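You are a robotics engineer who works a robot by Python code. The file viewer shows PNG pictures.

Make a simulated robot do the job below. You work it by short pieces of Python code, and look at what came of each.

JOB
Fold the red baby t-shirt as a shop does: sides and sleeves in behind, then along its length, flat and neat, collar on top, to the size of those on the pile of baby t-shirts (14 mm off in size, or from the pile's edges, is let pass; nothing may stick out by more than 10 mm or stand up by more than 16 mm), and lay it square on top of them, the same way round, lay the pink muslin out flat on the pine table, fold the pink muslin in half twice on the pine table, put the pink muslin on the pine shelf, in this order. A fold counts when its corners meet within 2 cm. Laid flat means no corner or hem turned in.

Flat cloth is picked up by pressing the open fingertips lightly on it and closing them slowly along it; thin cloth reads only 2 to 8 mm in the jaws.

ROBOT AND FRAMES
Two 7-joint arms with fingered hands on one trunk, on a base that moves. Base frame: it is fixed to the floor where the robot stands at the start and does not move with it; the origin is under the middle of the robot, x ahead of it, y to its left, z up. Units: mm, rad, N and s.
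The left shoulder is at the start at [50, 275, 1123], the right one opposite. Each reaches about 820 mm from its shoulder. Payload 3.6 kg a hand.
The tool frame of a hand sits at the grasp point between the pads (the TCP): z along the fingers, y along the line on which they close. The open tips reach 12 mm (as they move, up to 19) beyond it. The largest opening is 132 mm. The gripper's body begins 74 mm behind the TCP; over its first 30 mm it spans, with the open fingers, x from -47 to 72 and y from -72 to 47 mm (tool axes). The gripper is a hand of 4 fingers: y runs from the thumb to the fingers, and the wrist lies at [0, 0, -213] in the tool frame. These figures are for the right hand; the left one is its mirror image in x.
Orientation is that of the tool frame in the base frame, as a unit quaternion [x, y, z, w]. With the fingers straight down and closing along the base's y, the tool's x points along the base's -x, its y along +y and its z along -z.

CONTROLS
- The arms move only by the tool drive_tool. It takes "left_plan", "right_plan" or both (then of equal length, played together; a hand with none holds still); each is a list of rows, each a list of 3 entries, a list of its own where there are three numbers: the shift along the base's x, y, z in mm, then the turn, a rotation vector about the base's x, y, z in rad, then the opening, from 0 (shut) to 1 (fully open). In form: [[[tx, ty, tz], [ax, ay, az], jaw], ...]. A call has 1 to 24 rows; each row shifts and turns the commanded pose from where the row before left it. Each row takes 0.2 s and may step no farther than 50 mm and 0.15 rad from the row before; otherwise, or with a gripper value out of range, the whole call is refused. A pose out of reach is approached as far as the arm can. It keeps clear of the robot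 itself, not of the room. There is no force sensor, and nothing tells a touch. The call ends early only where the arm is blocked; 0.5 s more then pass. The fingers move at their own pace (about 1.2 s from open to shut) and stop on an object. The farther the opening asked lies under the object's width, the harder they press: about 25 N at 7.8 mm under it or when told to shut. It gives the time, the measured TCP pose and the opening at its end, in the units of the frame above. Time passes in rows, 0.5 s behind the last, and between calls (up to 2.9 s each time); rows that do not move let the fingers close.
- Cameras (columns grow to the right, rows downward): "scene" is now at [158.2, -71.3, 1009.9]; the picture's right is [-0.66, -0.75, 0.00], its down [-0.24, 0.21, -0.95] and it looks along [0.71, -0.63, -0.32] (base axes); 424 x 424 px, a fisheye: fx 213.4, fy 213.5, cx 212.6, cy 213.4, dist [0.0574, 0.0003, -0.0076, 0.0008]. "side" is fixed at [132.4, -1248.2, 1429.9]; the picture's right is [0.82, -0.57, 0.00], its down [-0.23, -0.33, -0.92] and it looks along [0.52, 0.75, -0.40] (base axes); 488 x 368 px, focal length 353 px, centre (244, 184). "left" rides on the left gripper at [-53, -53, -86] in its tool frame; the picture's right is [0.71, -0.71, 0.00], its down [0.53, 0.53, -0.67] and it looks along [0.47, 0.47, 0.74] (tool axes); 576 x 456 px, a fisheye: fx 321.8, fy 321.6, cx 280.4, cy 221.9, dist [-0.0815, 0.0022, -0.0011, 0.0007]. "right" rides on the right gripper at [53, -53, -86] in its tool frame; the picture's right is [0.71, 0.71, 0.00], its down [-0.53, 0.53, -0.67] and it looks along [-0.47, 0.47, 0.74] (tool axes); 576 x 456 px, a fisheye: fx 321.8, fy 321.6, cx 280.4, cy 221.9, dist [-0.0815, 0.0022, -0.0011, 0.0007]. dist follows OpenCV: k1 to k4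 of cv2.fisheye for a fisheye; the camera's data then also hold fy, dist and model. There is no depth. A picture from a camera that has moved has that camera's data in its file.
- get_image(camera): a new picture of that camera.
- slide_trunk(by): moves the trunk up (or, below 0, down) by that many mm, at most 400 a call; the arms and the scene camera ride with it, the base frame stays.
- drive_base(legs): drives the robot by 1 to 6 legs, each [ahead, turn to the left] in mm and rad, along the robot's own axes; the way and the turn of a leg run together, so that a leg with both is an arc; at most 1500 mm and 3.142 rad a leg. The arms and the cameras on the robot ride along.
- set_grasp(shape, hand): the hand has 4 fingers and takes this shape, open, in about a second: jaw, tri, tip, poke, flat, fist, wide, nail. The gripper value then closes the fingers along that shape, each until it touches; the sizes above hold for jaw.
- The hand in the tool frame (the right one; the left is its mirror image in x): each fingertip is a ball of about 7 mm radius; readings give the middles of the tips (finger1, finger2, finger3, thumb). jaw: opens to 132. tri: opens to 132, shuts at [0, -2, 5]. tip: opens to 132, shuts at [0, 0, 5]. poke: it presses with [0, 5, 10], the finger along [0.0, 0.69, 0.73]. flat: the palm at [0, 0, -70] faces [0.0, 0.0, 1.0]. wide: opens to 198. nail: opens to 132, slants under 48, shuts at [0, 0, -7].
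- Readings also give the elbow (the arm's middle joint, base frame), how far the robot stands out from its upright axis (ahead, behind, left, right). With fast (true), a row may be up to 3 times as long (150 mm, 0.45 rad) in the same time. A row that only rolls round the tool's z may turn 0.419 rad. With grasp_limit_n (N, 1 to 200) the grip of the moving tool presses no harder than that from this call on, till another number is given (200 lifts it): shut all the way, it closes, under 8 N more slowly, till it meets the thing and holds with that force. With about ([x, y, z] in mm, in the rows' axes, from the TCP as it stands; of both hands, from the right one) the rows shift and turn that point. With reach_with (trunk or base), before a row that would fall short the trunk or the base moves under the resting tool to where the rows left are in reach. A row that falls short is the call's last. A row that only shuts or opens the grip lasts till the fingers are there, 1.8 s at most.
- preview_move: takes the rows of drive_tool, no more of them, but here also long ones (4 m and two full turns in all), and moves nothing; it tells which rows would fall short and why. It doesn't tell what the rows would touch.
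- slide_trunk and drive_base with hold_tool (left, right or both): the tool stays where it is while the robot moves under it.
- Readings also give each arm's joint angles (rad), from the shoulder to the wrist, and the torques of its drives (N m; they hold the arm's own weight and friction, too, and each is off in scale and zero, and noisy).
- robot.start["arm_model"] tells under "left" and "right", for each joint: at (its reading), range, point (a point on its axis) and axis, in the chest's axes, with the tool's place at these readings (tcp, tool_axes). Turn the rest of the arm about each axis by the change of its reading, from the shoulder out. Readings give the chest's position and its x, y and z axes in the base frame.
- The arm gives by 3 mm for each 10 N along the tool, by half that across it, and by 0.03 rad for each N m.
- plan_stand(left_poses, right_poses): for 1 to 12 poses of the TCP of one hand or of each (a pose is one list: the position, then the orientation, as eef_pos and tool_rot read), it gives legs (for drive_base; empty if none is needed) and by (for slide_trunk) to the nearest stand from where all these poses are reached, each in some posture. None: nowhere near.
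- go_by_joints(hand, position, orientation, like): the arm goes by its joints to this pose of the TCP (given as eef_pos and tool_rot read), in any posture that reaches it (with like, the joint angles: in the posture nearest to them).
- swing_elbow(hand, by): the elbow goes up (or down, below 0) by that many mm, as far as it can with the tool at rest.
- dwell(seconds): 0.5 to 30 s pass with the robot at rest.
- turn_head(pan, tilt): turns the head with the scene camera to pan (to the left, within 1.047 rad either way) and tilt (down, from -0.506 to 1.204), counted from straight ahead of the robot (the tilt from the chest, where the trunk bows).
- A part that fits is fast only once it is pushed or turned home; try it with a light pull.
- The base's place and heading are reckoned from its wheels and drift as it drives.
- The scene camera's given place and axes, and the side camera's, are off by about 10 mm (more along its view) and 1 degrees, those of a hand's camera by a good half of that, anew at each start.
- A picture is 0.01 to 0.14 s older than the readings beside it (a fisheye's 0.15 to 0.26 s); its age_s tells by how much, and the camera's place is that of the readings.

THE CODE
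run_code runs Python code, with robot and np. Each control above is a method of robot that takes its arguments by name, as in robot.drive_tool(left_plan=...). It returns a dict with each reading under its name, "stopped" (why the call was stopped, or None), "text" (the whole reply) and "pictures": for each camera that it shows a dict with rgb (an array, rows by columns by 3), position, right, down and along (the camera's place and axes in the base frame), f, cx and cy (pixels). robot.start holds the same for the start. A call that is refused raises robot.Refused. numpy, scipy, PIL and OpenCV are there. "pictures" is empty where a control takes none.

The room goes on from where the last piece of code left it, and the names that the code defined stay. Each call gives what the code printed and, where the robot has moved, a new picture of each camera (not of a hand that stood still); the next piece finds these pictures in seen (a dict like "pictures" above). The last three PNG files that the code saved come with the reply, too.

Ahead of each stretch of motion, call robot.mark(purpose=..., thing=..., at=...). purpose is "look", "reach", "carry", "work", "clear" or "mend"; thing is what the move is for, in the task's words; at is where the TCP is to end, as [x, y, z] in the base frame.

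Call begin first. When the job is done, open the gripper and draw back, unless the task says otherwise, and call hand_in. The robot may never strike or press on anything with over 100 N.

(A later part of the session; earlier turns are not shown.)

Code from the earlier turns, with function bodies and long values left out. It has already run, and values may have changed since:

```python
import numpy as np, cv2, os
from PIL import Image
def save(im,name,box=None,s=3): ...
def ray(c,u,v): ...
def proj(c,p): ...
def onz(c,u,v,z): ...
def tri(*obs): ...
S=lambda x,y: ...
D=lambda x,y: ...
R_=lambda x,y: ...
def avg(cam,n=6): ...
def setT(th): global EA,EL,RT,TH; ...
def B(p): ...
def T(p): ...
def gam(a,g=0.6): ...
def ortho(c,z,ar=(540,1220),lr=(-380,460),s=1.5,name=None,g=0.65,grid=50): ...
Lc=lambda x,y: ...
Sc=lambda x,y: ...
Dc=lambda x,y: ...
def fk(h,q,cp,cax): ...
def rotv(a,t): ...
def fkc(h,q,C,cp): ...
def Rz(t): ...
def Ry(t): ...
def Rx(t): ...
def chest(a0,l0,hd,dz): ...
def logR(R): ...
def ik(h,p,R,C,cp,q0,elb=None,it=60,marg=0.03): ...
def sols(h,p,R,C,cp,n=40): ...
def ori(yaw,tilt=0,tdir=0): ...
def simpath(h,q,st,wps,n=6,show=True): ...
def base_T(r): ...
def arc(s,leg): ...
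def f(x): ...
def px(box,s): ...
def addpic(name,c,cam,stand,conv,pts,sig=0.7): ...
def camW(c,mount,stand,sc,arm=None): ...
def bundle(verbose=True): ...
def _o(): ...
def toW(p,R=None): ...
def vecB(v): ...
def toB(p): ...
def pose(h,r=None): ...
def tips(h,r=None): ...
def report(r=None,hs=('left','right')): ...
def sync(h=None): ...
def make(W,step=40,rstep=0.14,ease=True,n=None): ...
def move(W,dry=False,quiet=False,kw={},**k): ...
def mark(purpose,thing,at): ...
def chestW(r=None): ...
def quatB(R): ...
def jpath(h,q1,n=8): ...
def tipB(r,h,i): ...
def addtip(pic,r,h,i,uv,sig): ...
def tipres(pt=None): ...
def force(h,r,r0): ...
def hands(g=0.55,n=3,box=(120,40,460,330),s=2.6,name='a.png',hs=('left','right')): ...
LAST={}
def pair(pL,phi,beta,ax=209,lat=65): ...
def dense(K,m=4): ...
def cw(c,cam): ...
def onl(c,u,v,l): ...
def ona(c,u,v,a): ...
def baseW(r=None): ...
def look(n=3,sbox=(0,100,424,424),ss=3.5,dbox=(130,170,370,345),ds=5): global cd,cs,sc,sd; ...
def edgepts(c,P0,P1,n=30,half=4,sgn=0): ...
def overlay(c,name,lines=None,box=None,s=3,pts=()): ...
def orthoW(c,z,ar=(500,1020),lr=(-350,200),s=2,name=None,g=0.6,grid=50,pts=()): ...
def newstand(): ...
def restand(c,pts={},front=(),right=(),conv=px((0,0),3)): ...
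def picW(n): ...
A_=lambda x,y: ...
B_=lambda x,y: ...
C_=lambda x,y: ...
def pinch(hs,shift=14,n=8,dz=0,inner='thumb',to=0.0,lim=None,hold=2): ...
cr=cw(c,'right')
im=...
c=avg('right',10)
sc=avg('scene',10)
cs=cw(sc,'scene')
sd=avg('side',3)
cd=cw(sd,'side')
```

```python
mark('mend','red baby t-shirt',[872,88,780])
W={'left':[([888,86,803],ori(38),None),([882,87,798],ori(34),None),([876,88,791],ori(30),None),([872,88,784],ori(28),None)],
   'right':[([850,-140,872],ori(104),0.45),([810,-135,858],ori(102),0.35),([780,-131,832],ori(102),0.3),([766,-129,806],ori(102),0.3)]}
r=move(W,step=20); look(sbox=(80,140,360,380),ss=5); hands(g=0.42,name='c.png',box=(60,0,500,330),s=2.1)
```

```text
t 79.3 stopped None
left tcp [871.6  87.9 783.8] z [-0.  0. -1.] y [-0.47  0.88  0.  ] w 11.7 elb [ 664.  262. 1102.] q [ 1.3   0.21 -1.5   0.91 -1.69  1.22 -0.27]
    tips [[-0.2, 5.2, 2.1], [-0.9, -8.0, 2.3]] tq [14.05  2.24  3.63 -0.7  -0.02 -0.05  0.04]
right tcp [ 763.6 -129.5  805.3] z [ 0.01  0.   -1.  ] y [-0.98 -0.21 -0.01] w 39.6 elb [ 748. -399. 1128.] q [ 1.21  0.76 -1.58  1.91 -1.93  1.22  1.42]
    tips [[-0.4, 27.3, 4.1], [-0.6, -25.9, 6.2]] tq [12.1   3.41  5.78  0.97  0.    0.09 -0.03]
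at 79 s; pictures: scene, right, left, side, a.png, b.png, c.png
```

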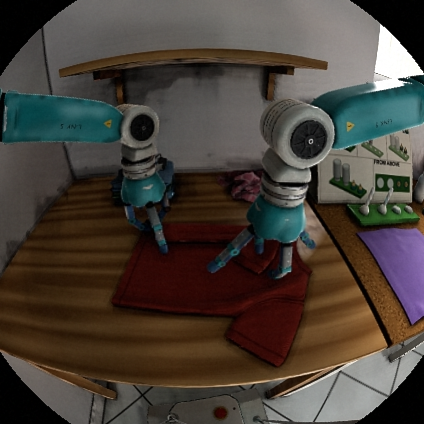

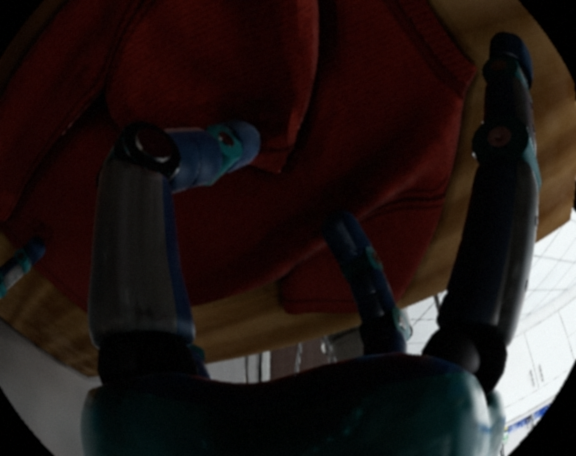

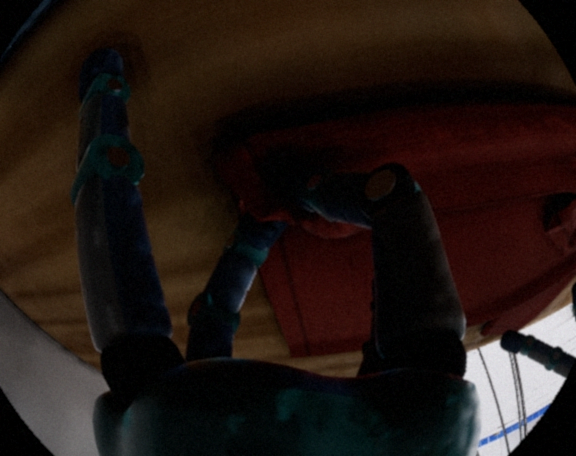

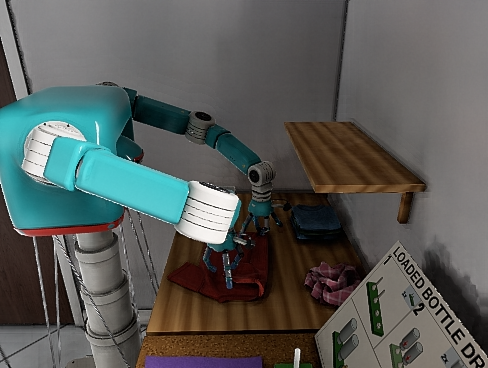

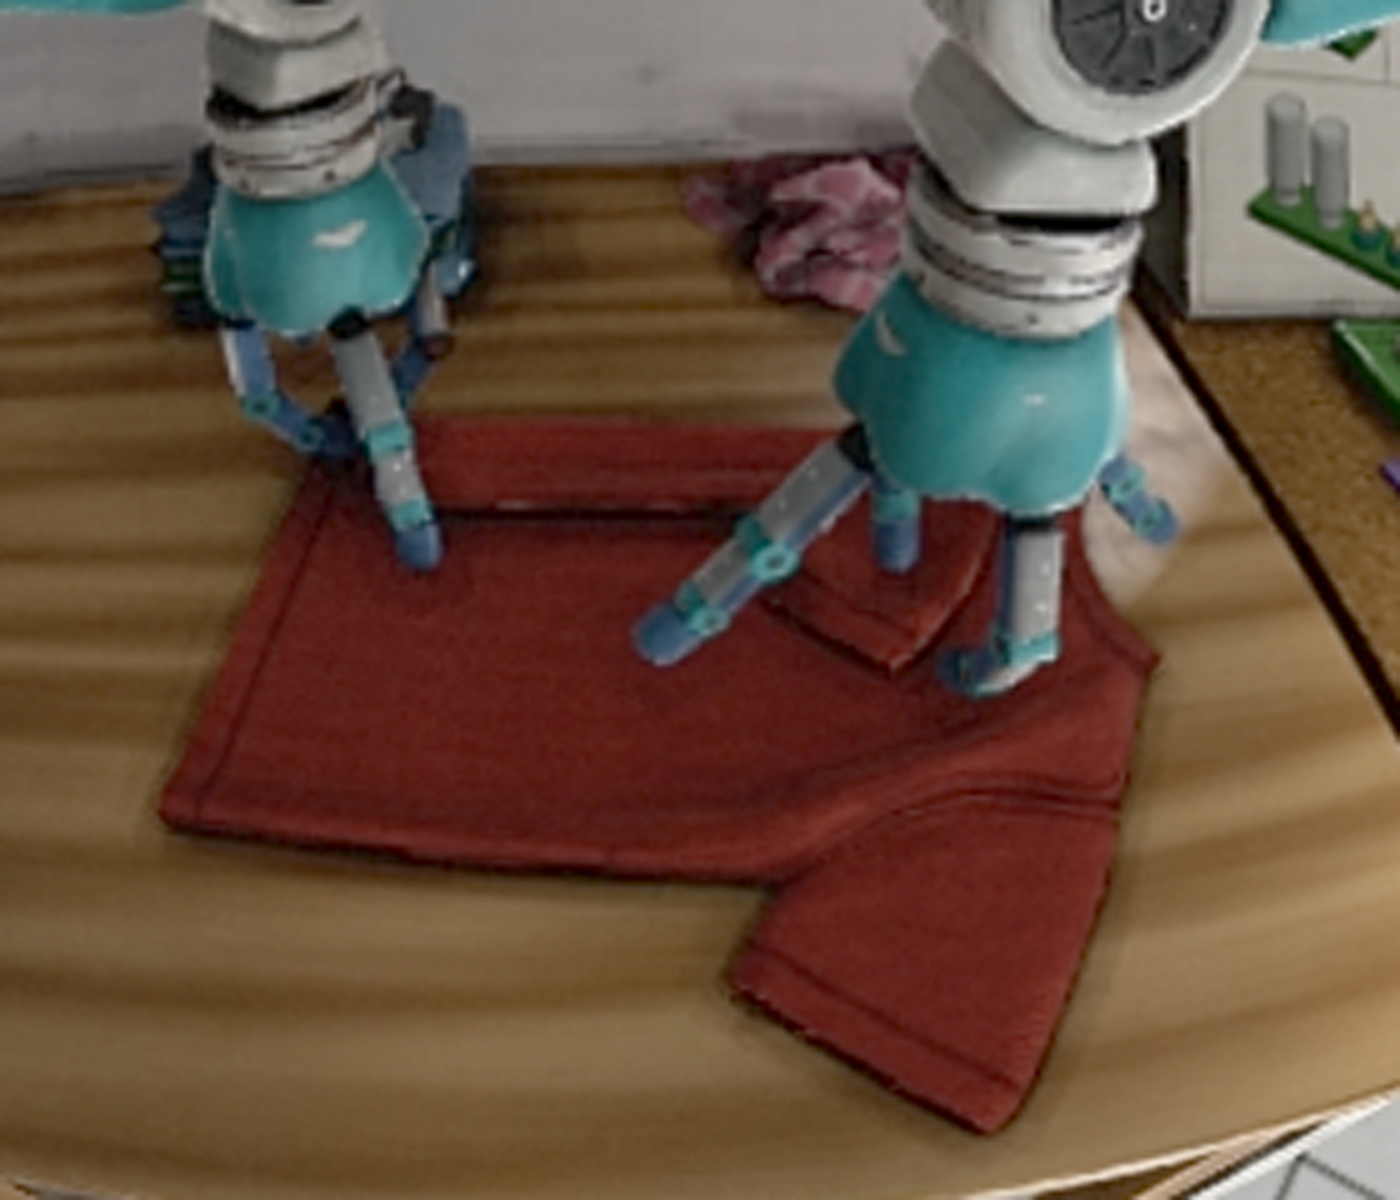

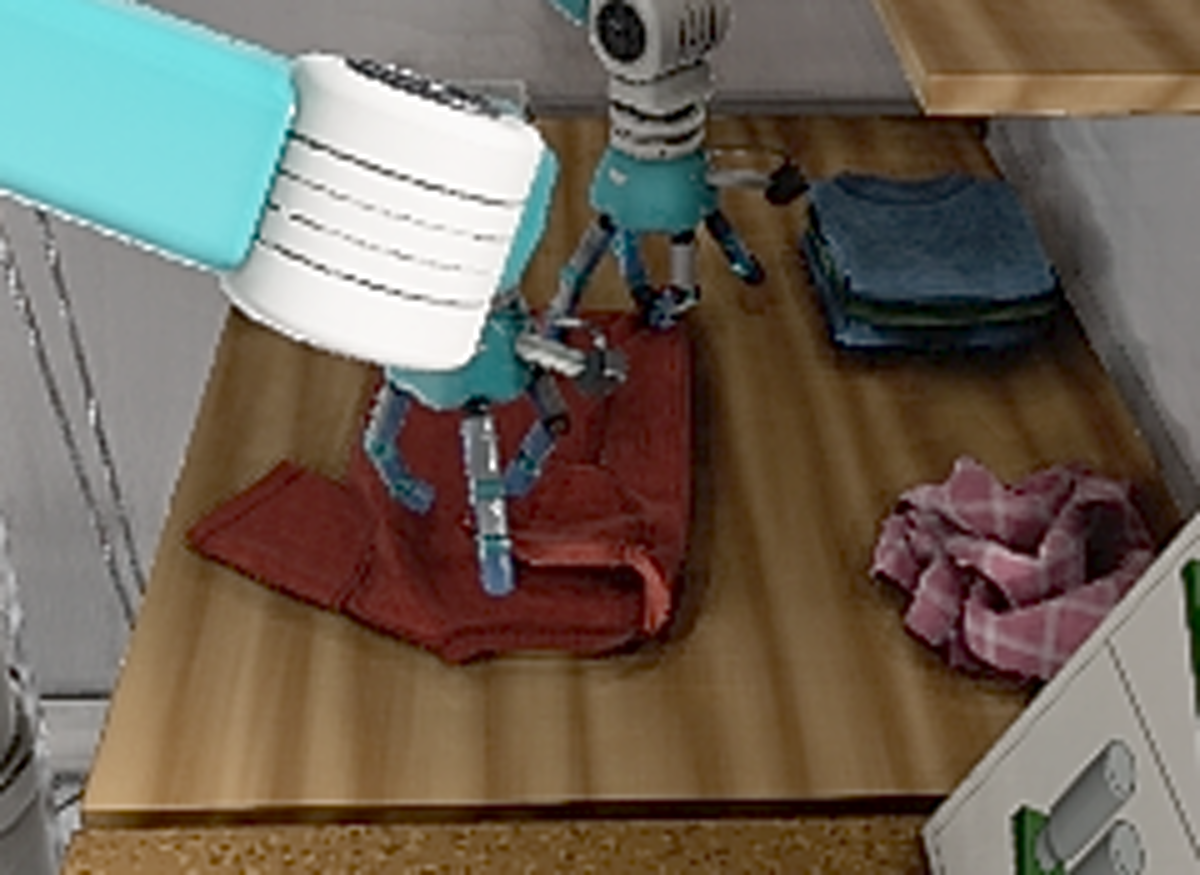

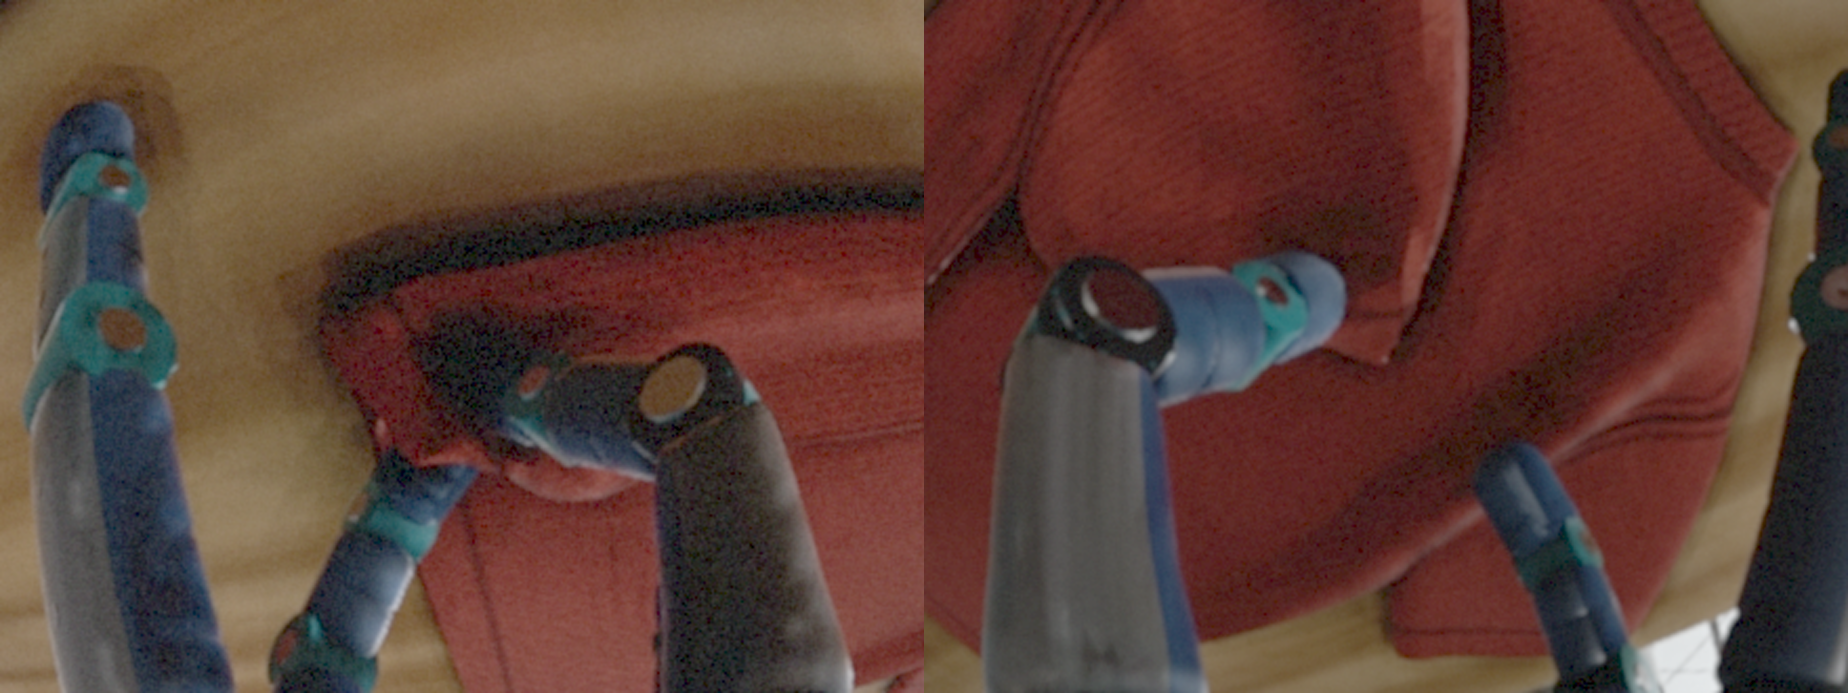

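```python
mark('clear','red baby t-shirt',[862,106,786])
r=pinch(('left',),shift=-20,n=6,to=0.6,dz=1,hold=3)
look(sbox=(80,140,360,380),ss=5); hands(g=0.42,name='c.png',box=(60,0,500,330),s=2.1)
```

```text
t 81.4 stopped None
left tcp [861.9 105.2 785.3] z [-0.  0. -1.] y [-0.47  0.88  0.  ] w 78.6 elb [ 663.  286. 1105.] q [ 1.29  0.29 -1.51  1.02 -1.7   1.22 -0.23]
    tips [[0.4, 45.0, 5.0], [0.2, -46.3, 6.0]] tq [14.35  2.24  4.04 -0.5  -0.03 -0.06  0.05]
[[-93.1, -0.5, -6.1], [0.4, 45.0, 5.0], [97.2, -1.0, -9.6], [0.2, -46.3, 6.0]]
at 81 s; pictures: scene, left, side, a.png, b.png, c.png
```

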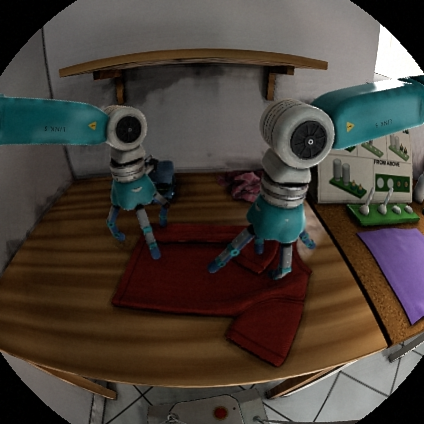

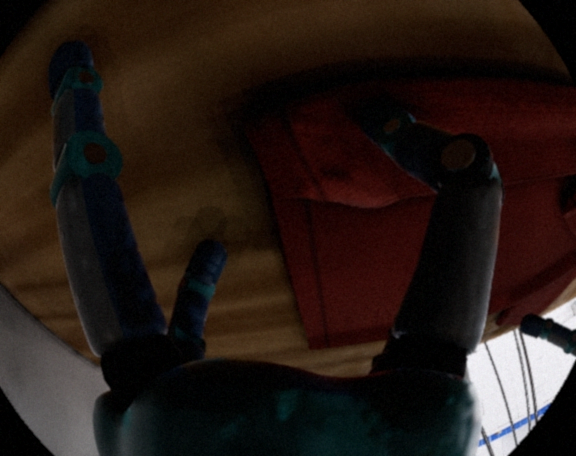

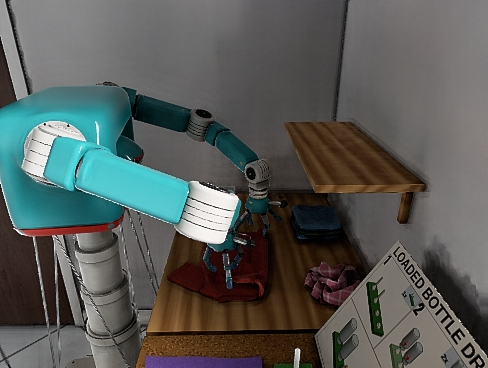

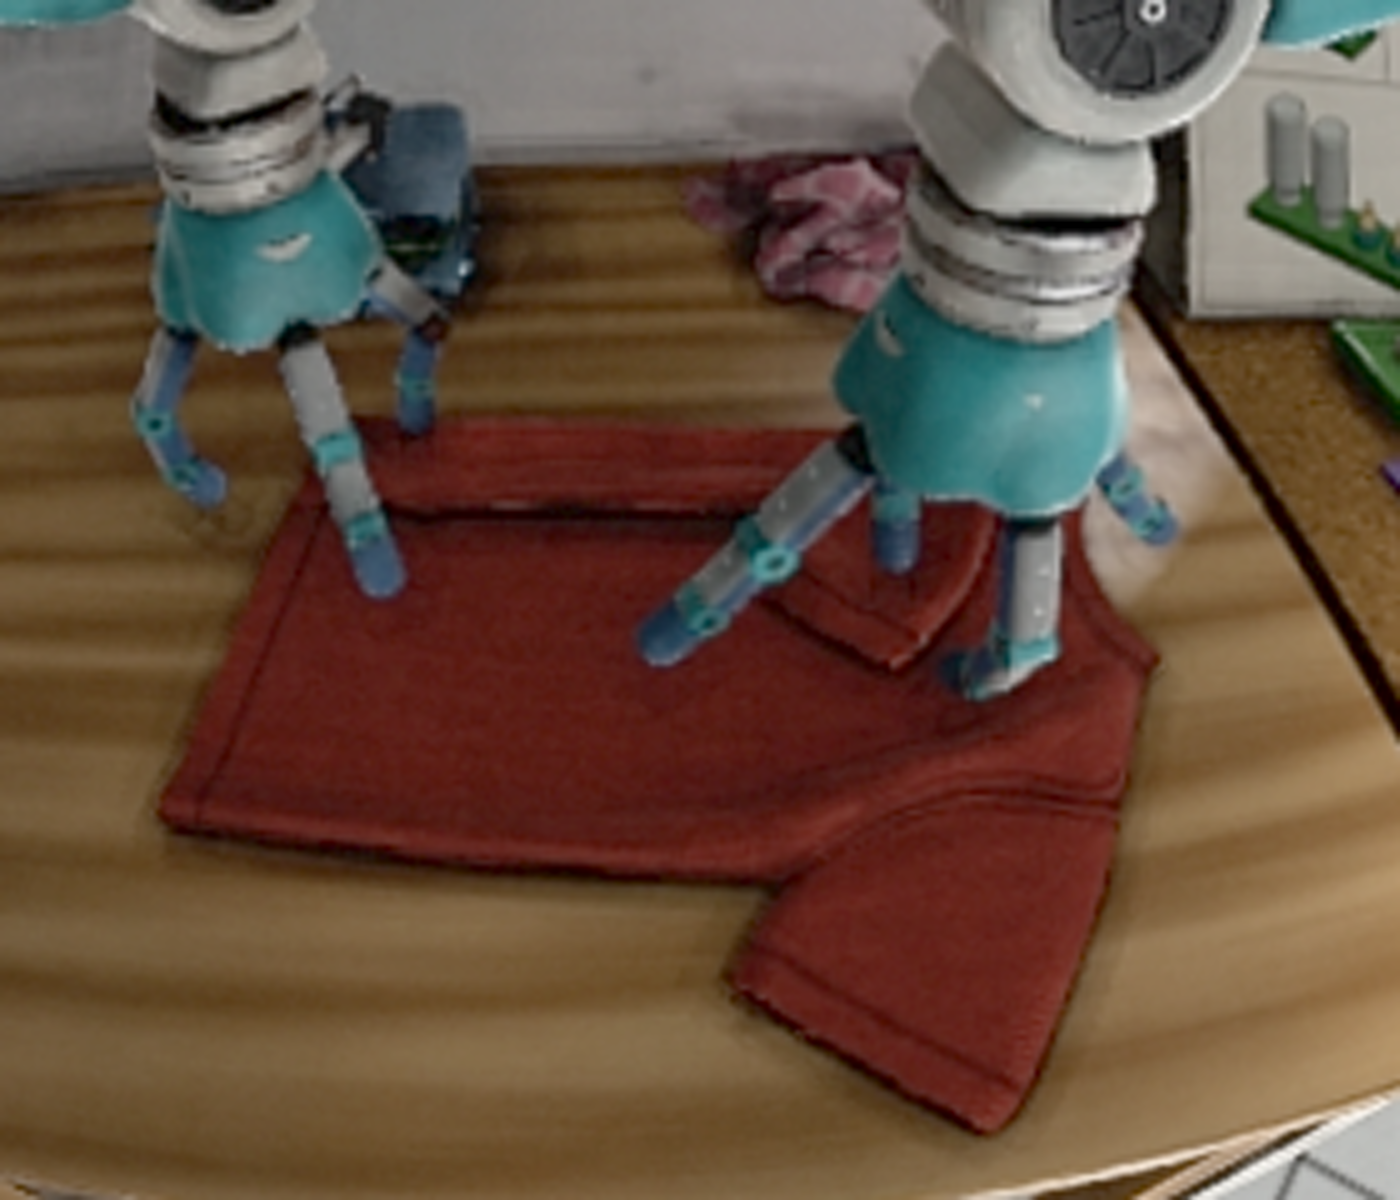

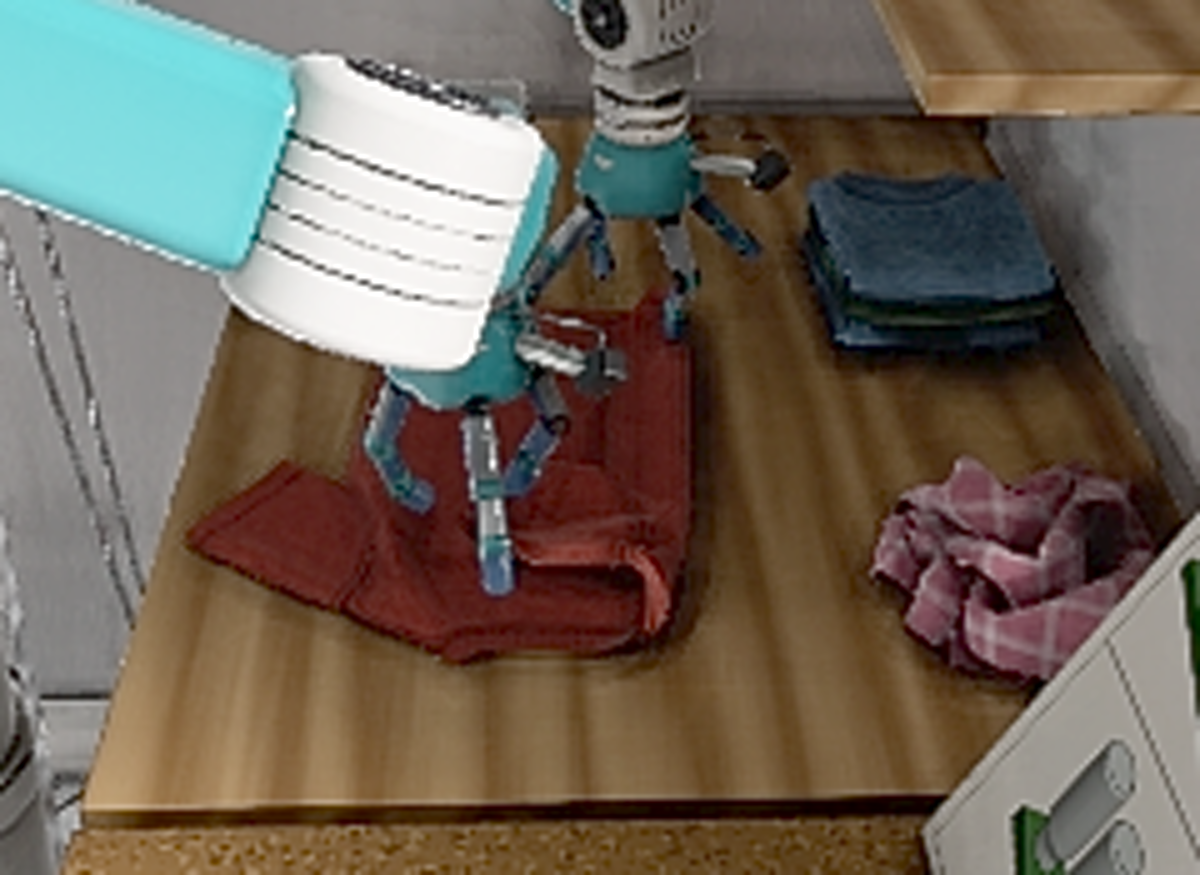

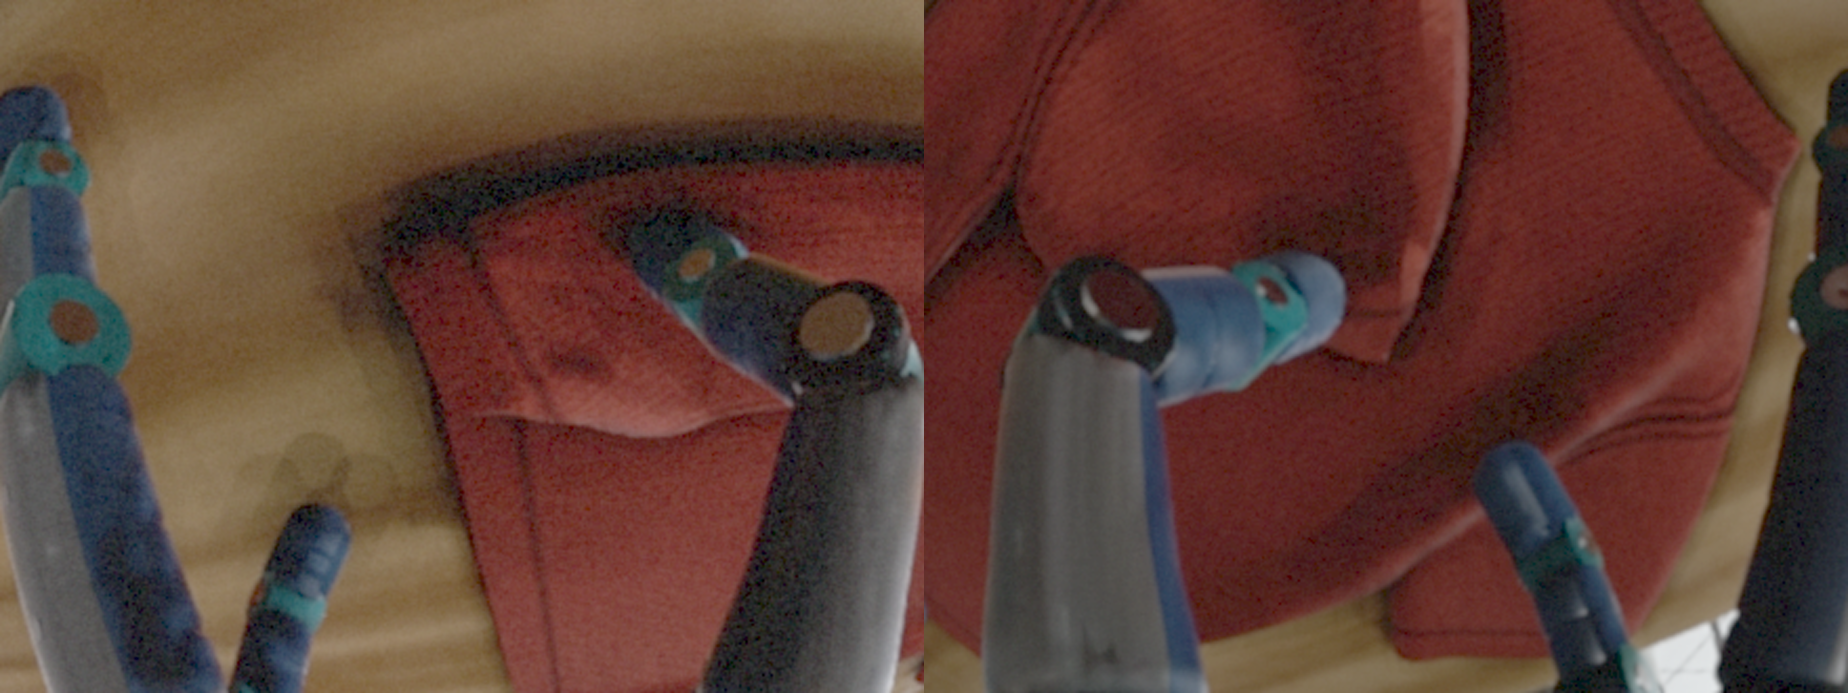

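```python
mark('clear','red baby t-shirt',[830,135,850])
r=move({'left':[([862,106,805],None,None),([830,135,850],ori(20),0.5)],'right':[([766,-135,822],None,None),([790,-205,865],ori(102),0.5)]},step=20)
look(n=6,sbox=(80,140,360,380),ss=5)
im=np.hstack([orthoW(cs,770,ar=(560,1000),lr=(-300,180),s=2,g=0.5),orthoW(cd,770,ar=(560,1000),lr=(-300,180),s=2,g=0.5)]); Image.fromarray(im).save('c.png')
```

```text
t 83.3 stopped None
left tcp [829.3 135.  850.1] z [ 0.01  0.   -1.  ] y [-0.35  0.94  0.  ] w 66.0 elb [ 656.  352. 1149.] q [ 1.35  0.53 -1.49  1.43 -1.69  1.28 -0.21]
    tips [[-0.4, 39.8, 4.6], [0.6, -39.4, 5.0]] tq [13.41  2.94  4.93 -0.79  0.03  0.02 -0.02]
right tcp [ 788.4 -205.7  863.8] z [ 0.    0.01 -1.  ] y [-0.98 -0.21 -0.  ] w 65.1 elb [ 723. -471. 1179.] q [ 1.25  1.05 -1.51  2.04 -1.79  1.23  1.23]
    tips [[0.2, 38.9, 5.1], [0.3, -39.6, 4.5]] tq [11.47  4.99  5.92  0.66  0.1   0.22  0.07]
at 83 s; pictures: scene, right, left, side, a.png, b.png, c.png
```

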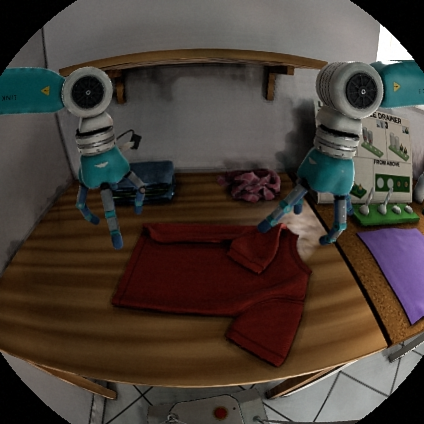

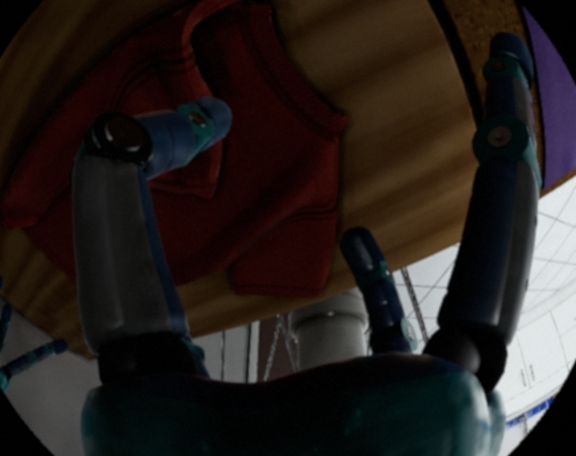

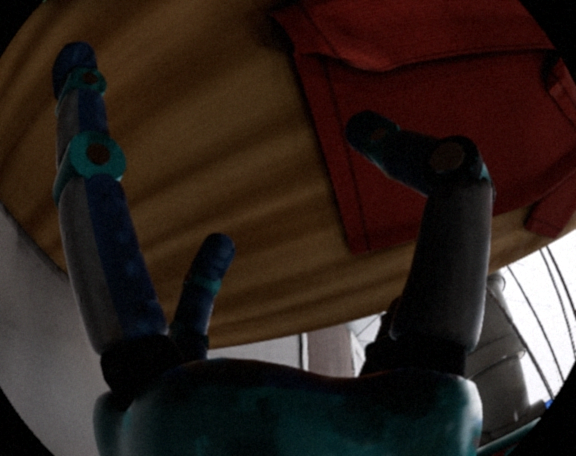

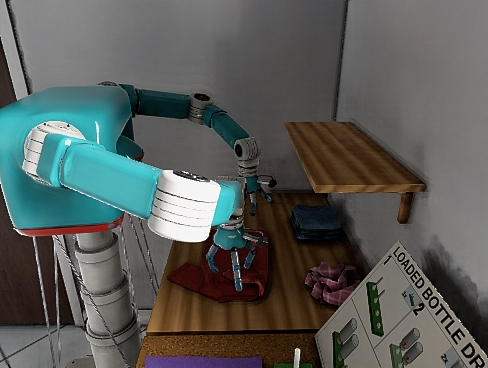

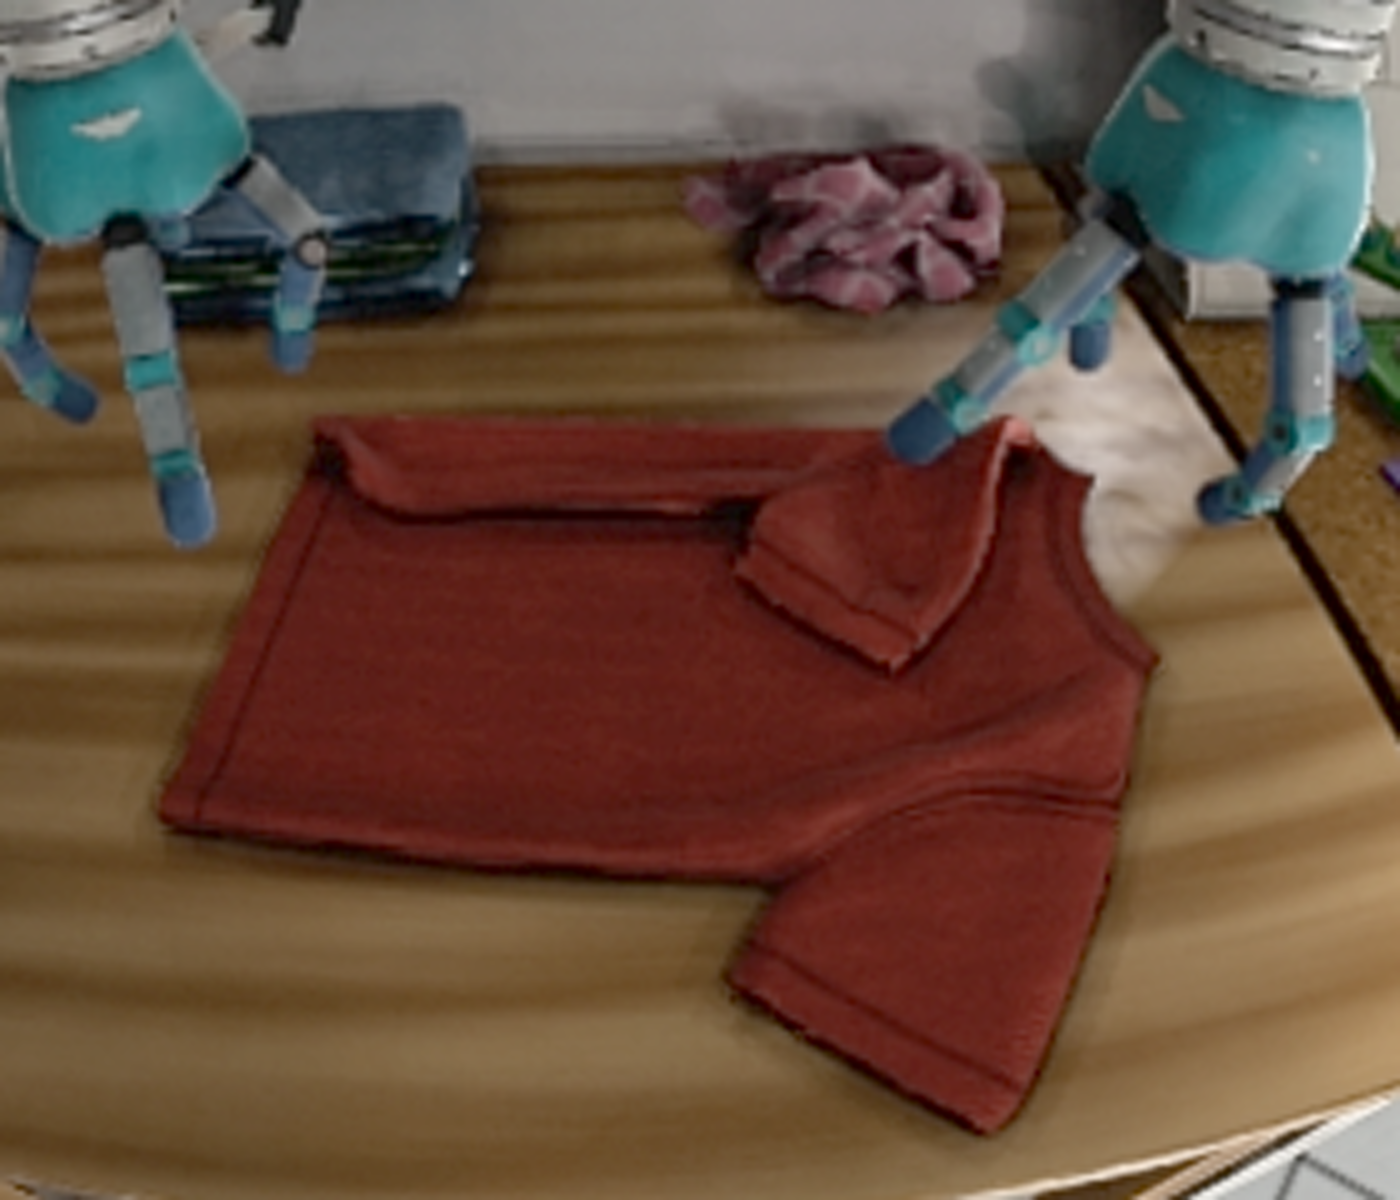

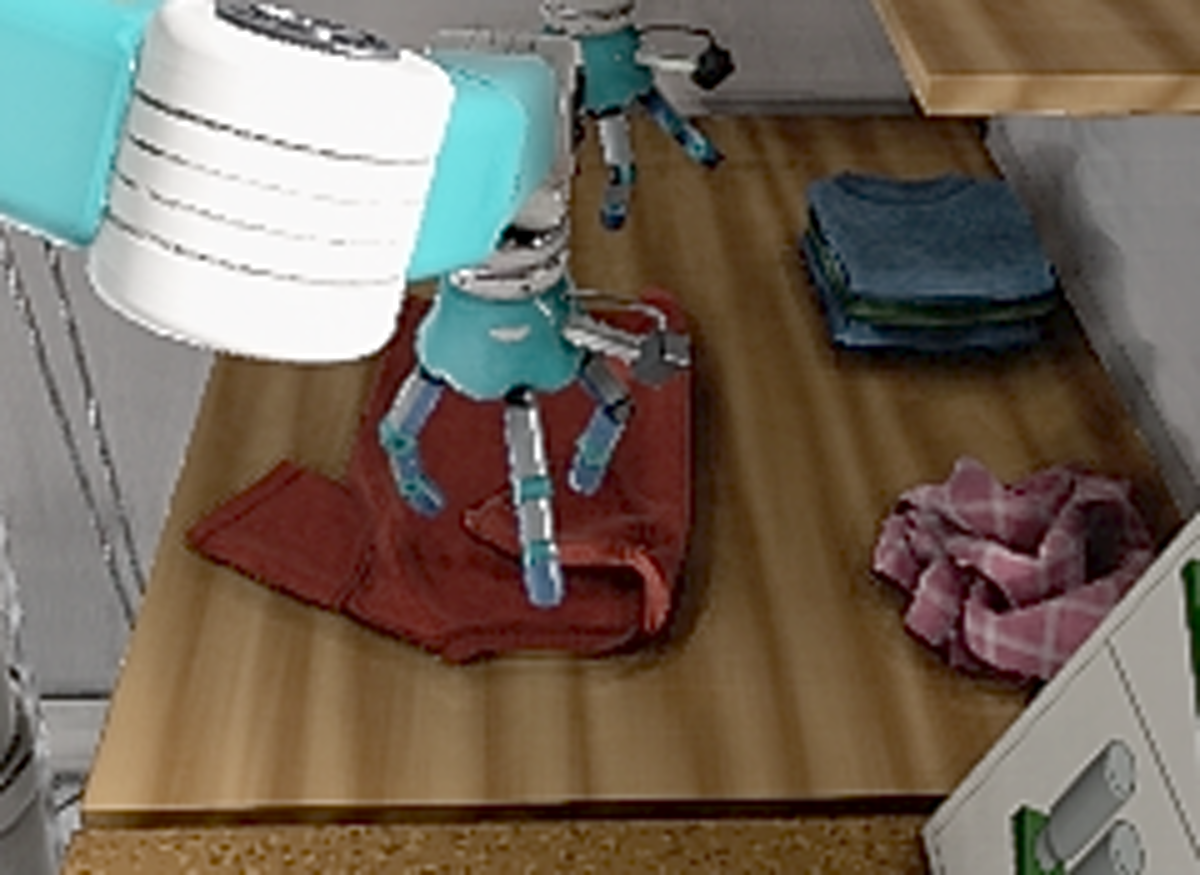

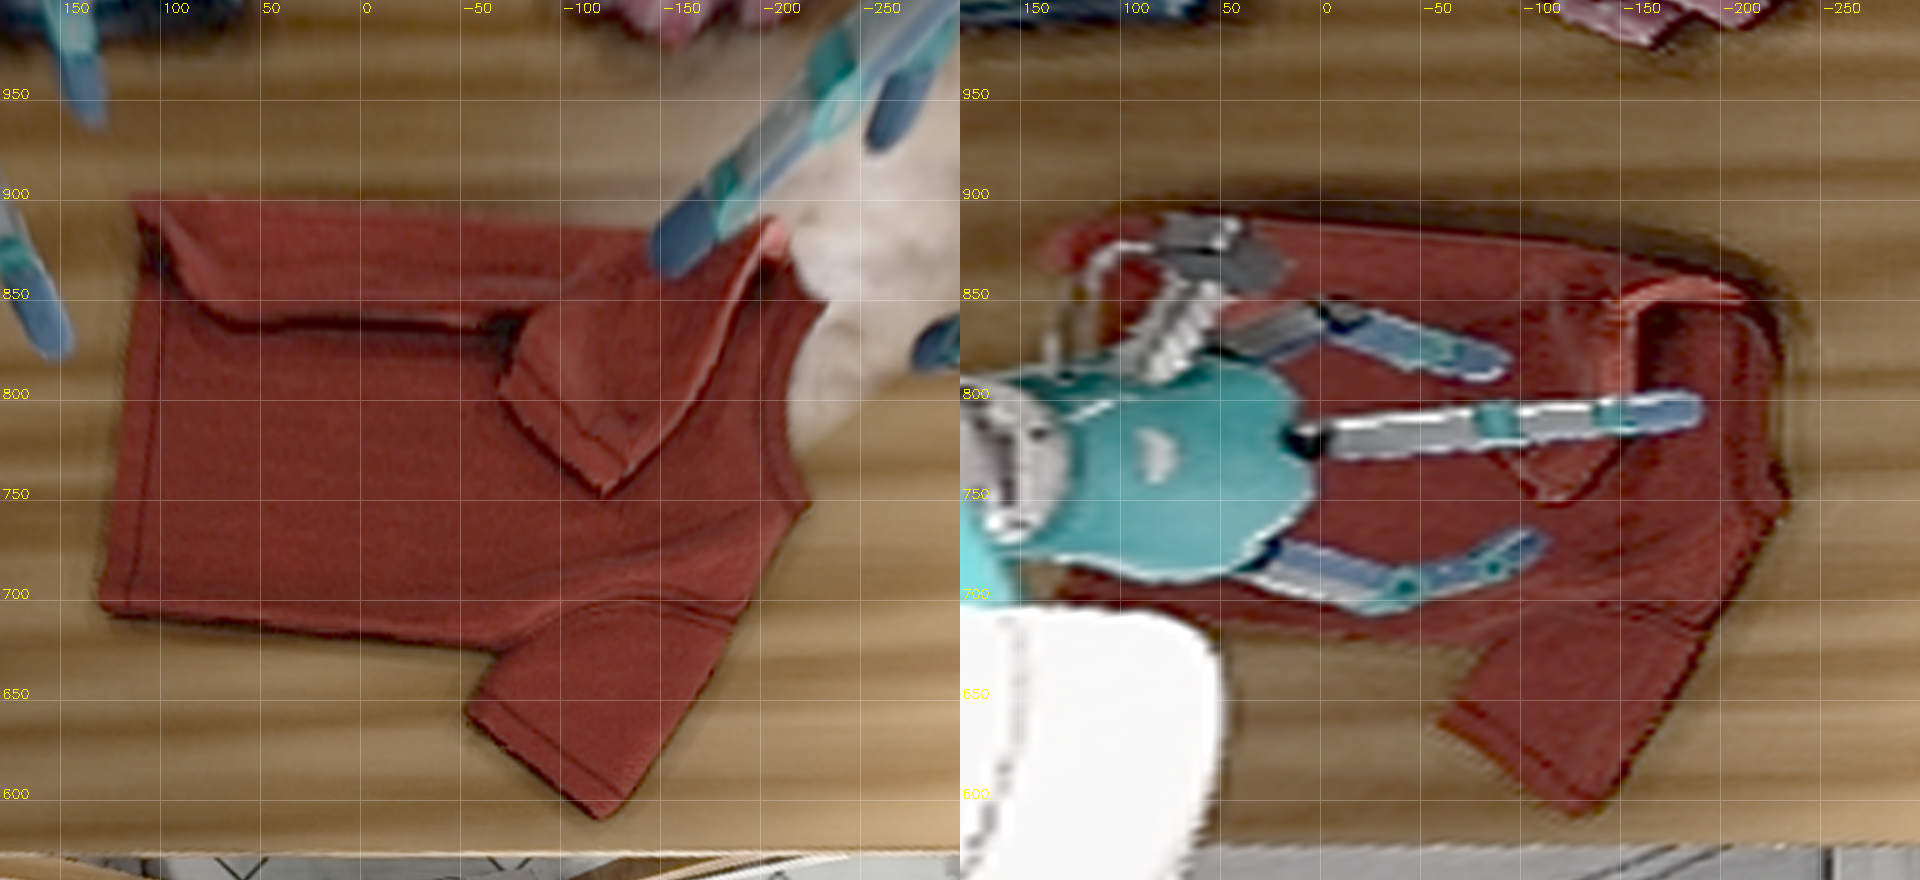

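```python
c=avg('left',6); orthoW(cw(c,'left'),770,ar=(760,920),lr=(-40,160),s=5,g=0.45,name='d.png')
mark('work','red baby t-shirt',[864,-105,773])
r0=move({'left':[([860,110,835],ori(55),0.1),([880,92,808],ori(85),0.0)],'right':[([835,-150,850],ori(92),0.1),([864,-105,815],ori(85),0.0)]},step=25,kw=dict(grasp_limit_n=8))
for h in ('left','right'): print(r0[h+'_fingertips'])
r=move({'left':[([880,92,771],None,None)],'right':[([864,-105,772],None,None)]},step=12)
for h in ('left','right'): print(force(h,r,r0))
look(sbox=(80,140,360,380),ss=5)
```

```text
t 85.8 stopped None
left tcp [879.   91.6 808. ] z [-0.  0. -1.] y [-1.    0.09  0.  ] w 0.0 elb [ 666.  267. 1113.] q [ 1.32  0.24 -1.46  0.93 -1.7   1.27  0.71]
    tips [[-0.5, 6.1, 6.3], [0.3, -4.3, 6.1]] tq [14.7   2.08  3.97 -0.36 -0.01 -0.04  0.03]
right tcp [ 861.5 -105.7  814.9] z [ 0. -0. -1.] y [-1.    0.09 -0.  ] w 0.0 elb [ 758. -357. 1131.] q [ 1.26  0.64 -1.5   1.49 -1.76  1.23  1.38]
    tips [[-0.2, 5.8, 5.0], [0.5, -4.3, 4.8]] tq [14.06  3.98  6.5   0.39 -0.04  0.03 -0.01]
[[-96.3, 0.1, -8.9], [-0.5, 6.1, 6.3], [92.7, -0.1, -5.7], [0.3, -4.3, 6.1]]
[[94.6, -0.5, -8.5], [-0.2, 5.8, 5.0], [-95.2, 0.1, -8.9], [0.5, -4.3, 4.8]]
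t 87.3 stopped None
left tcp [879.   91.2 774.9] z [ 0.  0. -1.] y [-1.    0.09  0.  ] w 0.0 elb [ 661.  250. 1094.] q [ 1.27  0.17 -1.47  0.8  -1.71  1.21  0.64]
    tips [[0.1, 5.4, 5.0], [0.5, -3.1, 4.9]] tq [11.39  1.58  2.32 -0.9  -0.09 -0.4   0.01]
right tcp [ 861.8 -105.4  777.2] z [ 0.01 -0.   -1.  ] y [-1.    0.09 -0.01] w 0.0 elb [ 754. -347. 1108.] q [ 1.2   0.58 -1.53  1.4  -1.8   1.17  1.35]
    tips [[0.3, 5.3, 5.0], [0.1, -2.7, 5.7]] tq [10.31  2.62  3.21  0.46  0.05 -0.32 -0.04]
[-1.92  0.49  8.68]
[ 0.55 -0.82  9.72]
at 87 s; pictures: scene, right, left, side, d.png, a.png, b.png
```

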